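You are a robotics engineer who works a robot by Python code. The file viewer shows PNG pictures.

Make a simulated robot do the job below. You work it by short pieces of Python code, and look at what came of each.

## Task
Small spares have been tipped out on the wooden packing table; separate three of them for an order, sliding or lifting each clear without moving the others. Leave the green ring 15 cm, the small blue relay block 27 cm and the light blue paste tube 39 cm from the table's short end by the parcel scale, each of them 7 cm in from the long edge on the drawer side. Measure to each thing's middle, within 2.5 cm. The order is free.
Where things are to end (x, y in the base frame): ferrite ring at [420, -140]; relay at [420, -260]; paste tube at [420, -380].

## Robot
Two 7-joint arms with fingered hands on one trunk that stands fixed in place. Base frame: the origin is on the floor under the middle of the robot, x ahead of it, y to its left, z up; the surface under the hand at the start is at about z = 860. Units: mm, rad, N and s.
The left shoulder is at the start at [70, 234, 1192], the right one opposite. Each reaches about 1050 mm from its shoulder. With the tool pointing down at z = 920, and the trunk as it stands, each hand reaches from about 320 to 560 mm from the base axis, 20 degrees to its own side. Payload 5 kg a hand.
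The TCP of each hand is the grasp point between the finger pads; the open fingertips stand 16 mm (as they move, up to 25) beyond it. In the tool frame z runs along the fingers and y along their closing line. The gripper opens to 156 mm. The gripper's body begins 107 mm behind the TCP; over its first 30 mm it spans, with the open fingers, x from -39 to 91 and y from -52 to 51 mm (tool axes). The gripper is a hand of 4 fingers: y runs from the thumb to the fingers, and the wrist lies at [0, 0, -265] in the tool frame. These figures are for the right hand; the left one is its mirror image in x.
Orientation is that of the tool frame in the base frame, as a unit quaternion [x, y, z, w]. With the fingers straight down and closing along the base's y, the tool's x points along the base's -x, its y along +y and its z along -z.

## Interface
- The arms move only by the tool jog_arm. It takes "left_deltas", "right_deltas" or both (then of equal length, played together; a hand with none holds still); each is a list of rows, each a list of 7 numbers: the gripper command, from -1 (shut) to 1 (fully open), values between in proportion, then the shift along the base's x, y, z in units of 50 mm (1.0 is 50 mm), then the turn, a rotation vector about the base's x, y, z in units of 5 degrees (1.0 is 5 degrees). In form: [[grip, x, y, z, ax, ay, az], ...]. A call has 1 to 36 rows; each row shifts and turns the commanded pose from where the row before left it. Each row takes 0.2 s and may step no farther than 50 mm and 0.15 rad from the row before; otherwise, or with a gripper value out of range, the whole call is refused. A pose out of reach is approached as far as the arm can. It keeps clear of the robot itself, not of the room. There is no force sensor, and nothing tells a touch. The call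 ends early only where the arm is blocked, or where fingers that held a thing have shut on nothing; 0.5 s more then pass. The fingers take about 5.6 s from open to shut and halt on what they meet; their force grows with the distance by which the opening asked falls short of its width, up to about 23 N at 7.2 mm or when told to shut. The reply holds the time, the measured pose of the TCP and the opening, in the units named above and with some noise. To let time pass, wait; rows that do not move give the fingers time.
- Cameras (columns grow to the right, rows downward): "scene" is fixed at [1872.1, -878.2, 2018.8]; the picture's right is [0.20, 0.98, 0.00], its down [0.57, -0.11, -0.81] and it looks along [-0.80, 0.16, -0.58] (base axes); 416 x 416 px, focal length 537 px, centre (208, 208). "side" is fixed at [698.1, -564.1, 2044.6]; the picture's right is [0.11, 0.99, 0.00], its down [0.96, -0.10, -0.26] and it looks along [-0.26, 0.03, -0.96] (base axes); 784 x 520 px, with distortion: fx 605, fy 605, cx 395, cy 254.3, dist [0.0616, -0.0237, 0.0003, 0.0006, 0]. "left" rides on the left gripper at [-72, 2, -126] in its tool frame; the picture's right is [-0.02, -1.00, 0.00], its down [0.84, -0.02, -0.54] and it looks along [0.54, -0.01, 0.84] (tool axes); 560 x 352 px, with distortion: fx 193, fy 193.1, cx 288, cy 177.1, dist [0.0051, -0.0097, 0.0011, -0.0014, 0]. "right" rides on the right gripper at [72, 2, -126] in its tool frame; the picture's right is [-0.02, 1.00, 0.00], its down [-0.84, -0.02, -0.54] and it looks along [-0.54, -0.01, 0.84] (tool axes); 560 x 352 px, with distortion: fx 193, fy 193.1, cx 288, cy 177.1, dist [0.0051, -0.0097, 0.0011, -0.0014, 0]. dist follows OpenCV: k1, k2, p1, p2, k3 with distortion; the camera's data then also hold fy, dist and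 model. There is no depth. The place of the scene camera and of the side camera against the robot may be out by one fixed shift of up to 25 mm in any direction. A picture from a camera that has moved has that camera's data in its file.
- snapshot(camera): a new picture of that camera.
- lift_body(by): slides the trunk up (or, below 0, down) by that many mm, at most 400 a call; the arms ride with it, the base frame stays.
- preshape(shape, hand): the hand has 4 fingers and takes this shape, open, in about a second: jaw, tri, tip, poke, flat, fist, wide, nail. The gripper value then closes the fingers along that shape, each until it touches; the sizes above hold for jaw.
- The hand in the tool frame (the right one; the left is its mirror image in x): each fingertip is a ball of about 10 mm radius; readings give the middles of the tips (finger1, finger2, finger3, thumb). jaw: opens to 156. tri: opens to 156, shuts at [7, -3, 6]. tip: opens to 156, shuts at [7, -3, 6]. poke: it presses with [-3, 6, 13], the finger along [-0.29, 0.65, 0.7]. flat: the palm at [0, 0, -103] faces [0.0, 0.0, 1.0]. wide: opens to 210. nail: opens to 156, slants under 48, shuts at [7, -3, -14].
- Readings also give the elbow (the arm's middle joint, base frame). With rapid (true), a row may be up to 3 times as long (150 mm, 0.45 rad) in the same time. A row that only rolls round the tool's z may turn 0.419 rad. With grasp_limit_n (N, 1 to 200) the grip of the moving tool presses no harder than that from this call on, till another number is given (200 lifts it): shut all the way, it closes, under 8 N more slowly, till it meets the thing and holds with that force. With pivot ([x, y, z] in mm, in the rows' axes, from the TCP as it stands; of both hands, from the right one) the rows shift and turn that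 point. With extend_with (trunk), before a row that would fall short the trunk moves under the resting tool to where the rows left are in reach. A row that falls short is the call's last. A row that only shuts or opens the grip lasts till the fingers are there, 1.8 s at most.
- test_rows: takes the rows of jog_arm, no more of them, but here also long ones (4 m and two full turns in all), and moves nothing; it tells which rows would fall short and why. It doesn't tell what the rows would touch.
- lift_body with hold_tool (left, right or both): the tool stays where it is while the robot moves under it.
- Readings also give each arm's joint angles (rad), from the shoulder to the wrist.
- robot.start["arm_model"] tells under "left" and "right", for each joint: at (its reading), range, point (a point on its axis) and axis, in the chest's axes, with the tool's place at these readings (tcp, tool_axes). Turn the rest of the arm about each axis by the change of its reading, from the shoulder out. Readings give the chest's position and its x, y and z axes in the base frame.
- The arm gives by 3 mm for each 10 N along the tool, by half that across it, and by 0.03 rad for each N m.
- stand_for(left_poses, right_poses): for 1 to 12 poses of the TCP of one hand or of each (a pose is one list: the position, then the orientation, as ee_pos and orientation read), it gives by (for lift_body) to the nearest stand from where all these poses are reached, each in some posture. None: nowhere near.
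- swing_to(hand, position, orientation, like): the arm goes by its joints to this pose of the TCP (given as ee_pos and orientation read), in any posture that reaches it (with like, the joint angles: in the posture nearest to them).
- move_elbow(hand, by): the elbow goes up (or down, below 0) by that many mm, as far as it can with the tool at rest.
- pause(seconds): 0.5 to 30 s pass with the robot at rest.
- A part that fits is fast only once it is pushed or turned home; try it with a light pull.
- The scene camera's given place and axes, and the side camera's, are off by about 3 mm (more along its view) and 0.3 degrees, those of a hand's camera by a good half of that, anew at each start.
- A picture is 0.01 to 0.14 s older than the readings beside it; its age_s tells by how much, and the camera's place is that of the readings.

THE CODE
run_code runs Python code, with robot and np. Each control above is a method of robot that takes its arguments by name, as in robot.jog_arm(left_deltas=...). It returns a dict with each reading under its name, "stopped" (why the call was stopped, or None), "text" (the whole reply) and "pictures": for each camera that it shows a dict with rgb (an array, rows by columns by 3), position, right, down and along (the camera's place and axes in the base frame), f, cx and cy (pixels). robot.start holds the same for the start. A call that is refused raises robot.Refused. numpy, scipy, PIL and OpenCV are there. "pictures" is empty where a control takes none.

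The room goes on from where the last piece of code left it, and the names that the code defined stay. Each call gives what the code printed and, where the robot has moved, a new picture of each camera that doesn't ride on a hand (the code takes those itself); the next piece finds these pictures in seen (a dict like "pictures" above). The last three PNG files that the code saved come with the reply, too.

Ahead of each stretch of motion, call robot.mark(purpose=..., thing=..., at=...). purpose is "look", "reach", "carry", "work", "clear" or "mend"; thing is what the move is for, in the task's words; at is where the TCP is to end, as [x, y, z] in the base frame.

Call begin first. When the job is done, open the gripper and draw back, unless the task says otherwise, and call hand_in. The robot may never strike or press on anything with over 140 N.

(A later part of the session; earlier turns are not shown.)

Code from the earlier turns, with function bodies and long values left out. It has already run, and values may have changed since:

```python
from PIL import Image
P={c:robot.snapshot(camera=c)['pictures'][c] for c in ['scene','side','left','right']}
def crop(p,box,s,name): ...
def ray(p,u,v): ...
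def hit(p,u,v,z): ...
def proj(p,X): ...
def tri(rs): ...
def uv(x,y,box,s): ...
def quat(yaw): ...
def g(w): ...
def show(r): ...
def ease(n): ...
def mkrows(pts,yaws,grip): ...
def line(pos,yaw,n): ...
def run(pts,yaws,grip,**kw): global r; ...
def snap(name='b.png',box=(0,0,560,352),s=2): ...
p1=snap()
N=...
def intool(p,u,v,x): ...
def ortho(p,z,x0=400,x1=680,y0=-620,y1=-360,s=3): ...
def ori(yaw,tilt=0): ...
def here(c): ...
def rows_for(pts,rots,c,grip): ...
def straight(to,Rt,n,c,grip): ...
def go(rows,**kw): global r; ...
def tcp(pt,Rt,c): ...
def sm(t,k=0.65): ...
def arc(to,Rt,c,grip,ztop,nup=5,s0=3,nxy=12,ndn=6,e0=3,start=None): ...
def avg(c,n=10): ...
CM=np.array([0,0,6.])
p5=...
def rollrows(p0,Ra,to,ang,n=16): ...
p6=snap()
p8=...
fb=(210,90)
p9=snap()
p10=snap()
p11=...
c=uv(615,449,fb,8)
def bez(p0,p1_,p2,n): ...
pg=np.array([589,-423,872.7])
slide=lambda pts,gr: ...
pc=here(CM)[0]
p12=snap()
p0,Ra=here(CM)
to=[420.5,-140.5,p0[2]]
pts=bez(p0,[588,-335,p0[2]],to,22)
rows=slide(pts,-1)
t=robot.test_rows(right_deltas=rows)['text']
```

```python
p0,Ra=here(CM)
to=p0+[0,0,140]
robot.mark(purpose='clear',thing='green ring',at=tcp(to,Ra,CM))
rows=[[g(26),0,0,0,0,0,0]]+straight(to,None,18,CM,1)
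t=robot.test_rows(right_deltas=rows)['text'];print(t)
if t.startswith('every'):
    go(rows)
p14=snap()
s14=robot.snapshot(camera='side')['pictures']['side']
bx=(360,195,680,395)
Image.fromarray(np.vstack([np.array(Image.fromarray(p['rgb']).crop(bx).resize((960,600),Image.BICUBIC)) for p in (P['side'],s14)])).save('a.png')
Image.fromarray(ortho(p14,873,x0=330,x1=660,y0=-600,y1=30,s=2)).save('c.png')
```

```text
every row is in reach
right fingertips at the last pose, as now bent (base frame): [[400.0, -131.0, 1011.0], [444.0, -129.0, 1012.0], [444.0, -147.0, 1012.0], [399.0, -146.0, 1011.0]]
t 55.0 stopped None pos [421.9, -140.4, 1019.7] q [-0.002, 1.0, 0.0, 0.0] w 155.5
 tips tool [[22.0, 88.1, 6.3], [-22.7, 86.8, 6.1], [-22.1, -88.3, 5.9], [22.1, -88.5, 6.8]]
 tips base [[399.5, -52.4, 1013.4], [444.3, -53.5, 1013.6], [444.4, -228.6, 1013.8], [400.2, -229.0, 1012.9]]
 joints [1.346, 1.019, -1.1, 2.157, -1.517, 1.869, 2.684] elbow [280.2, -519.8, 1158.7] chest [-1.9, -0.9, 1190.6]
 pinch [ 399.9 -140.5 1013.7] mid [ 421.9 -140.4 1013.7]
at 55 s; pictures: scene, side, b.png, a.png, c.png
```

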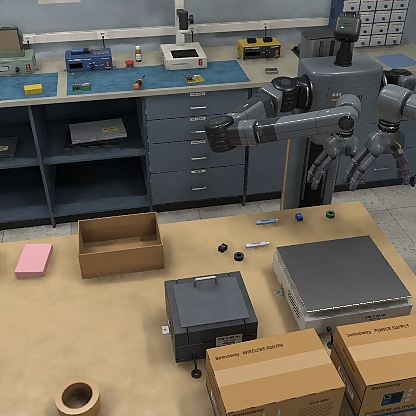

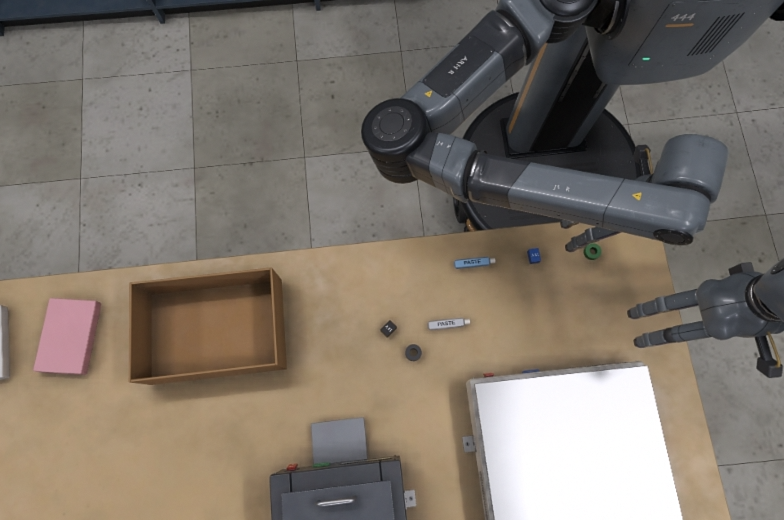

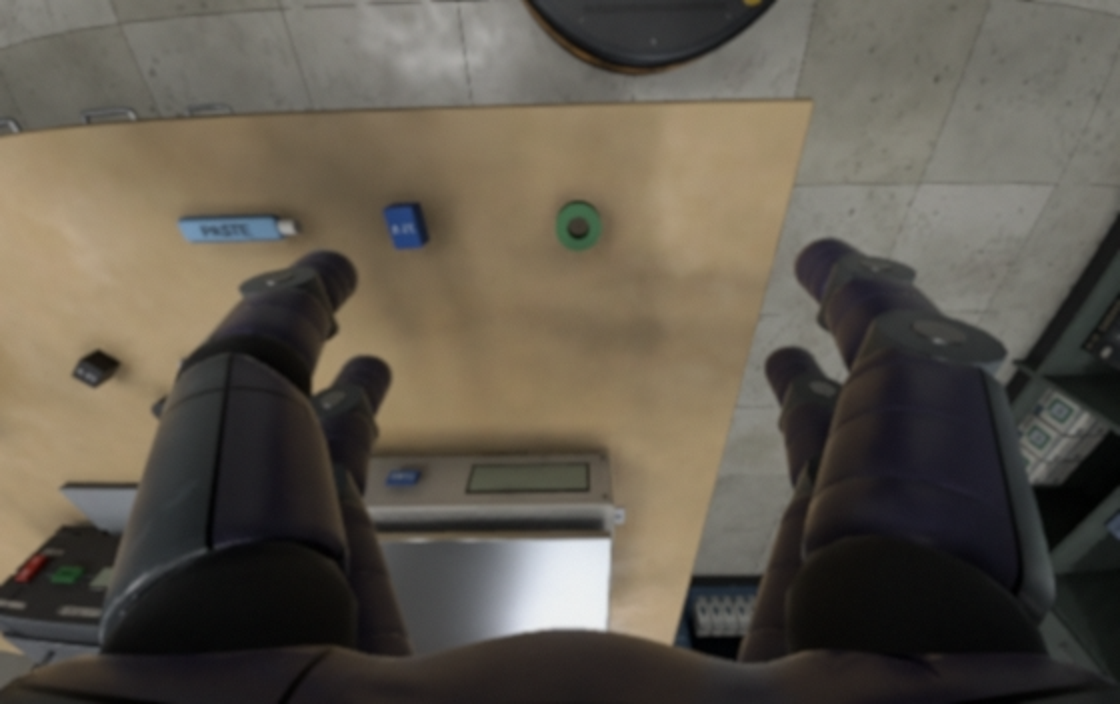

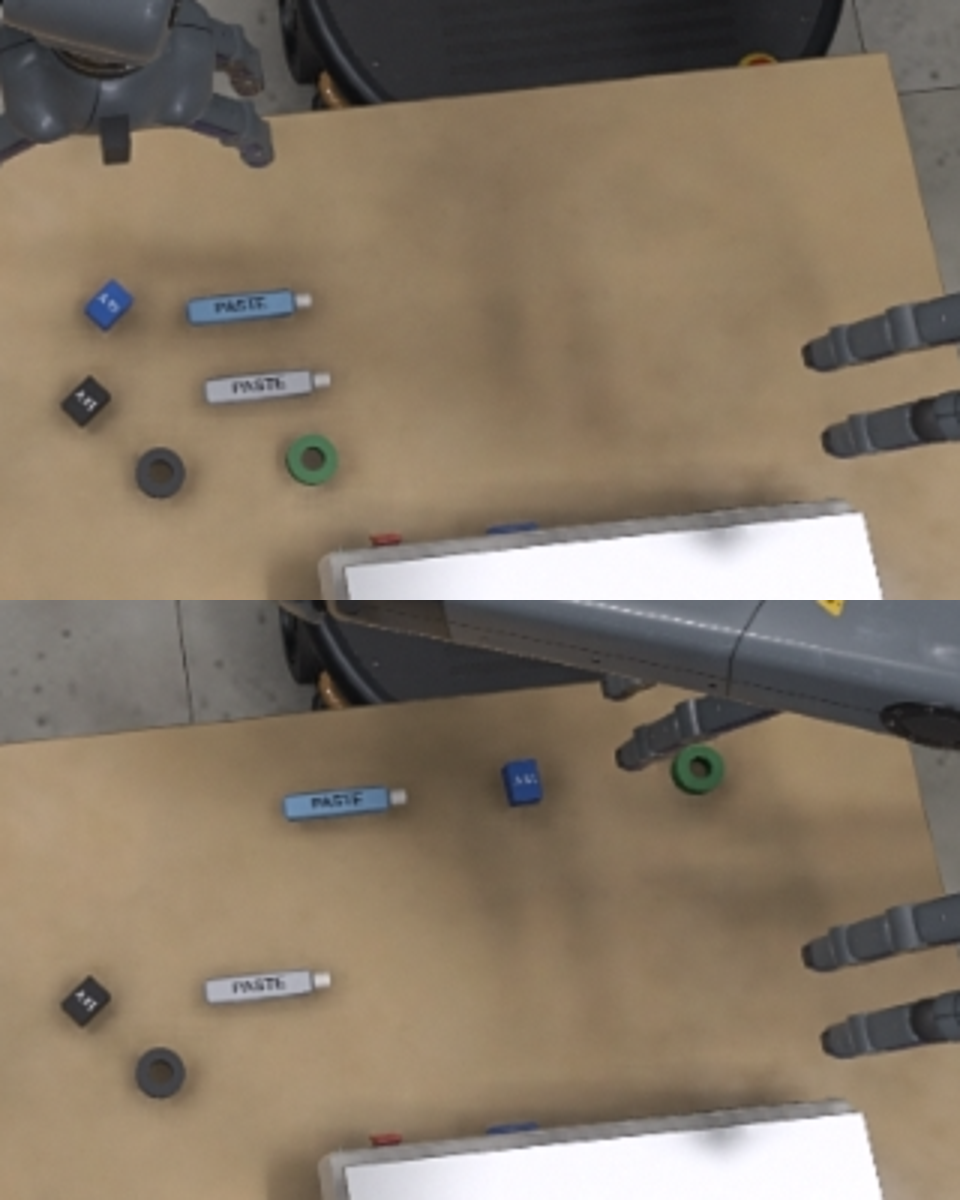

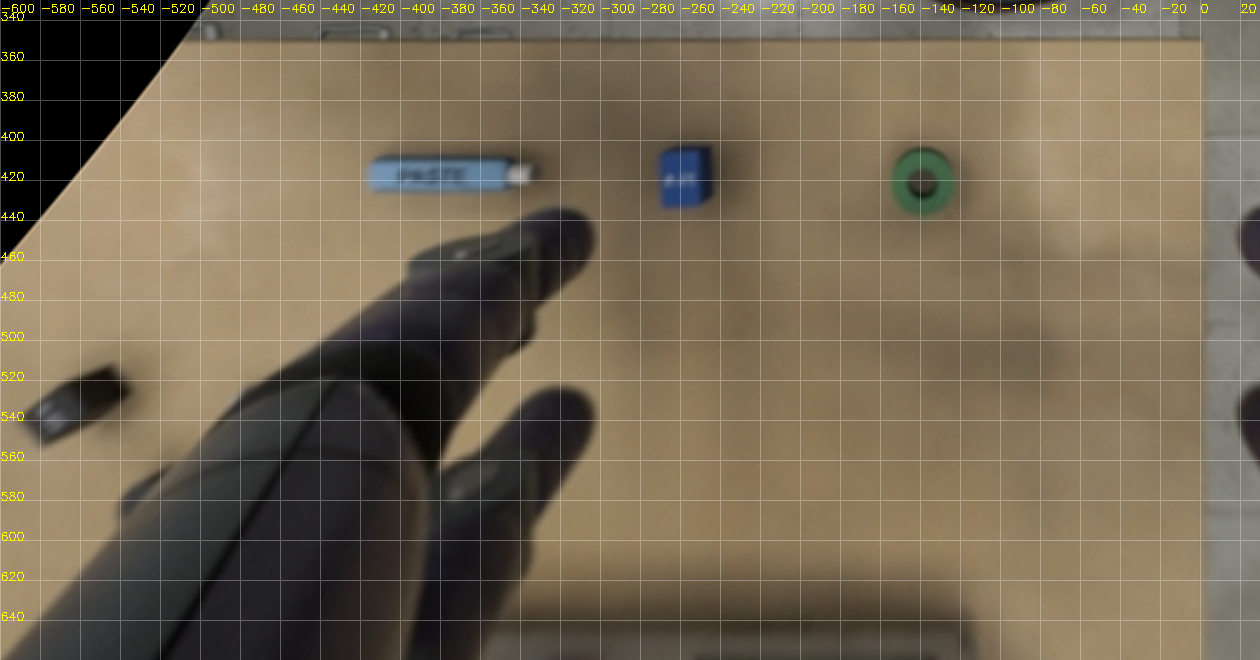

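Request:
hand_in()

```text
Handed in.
```

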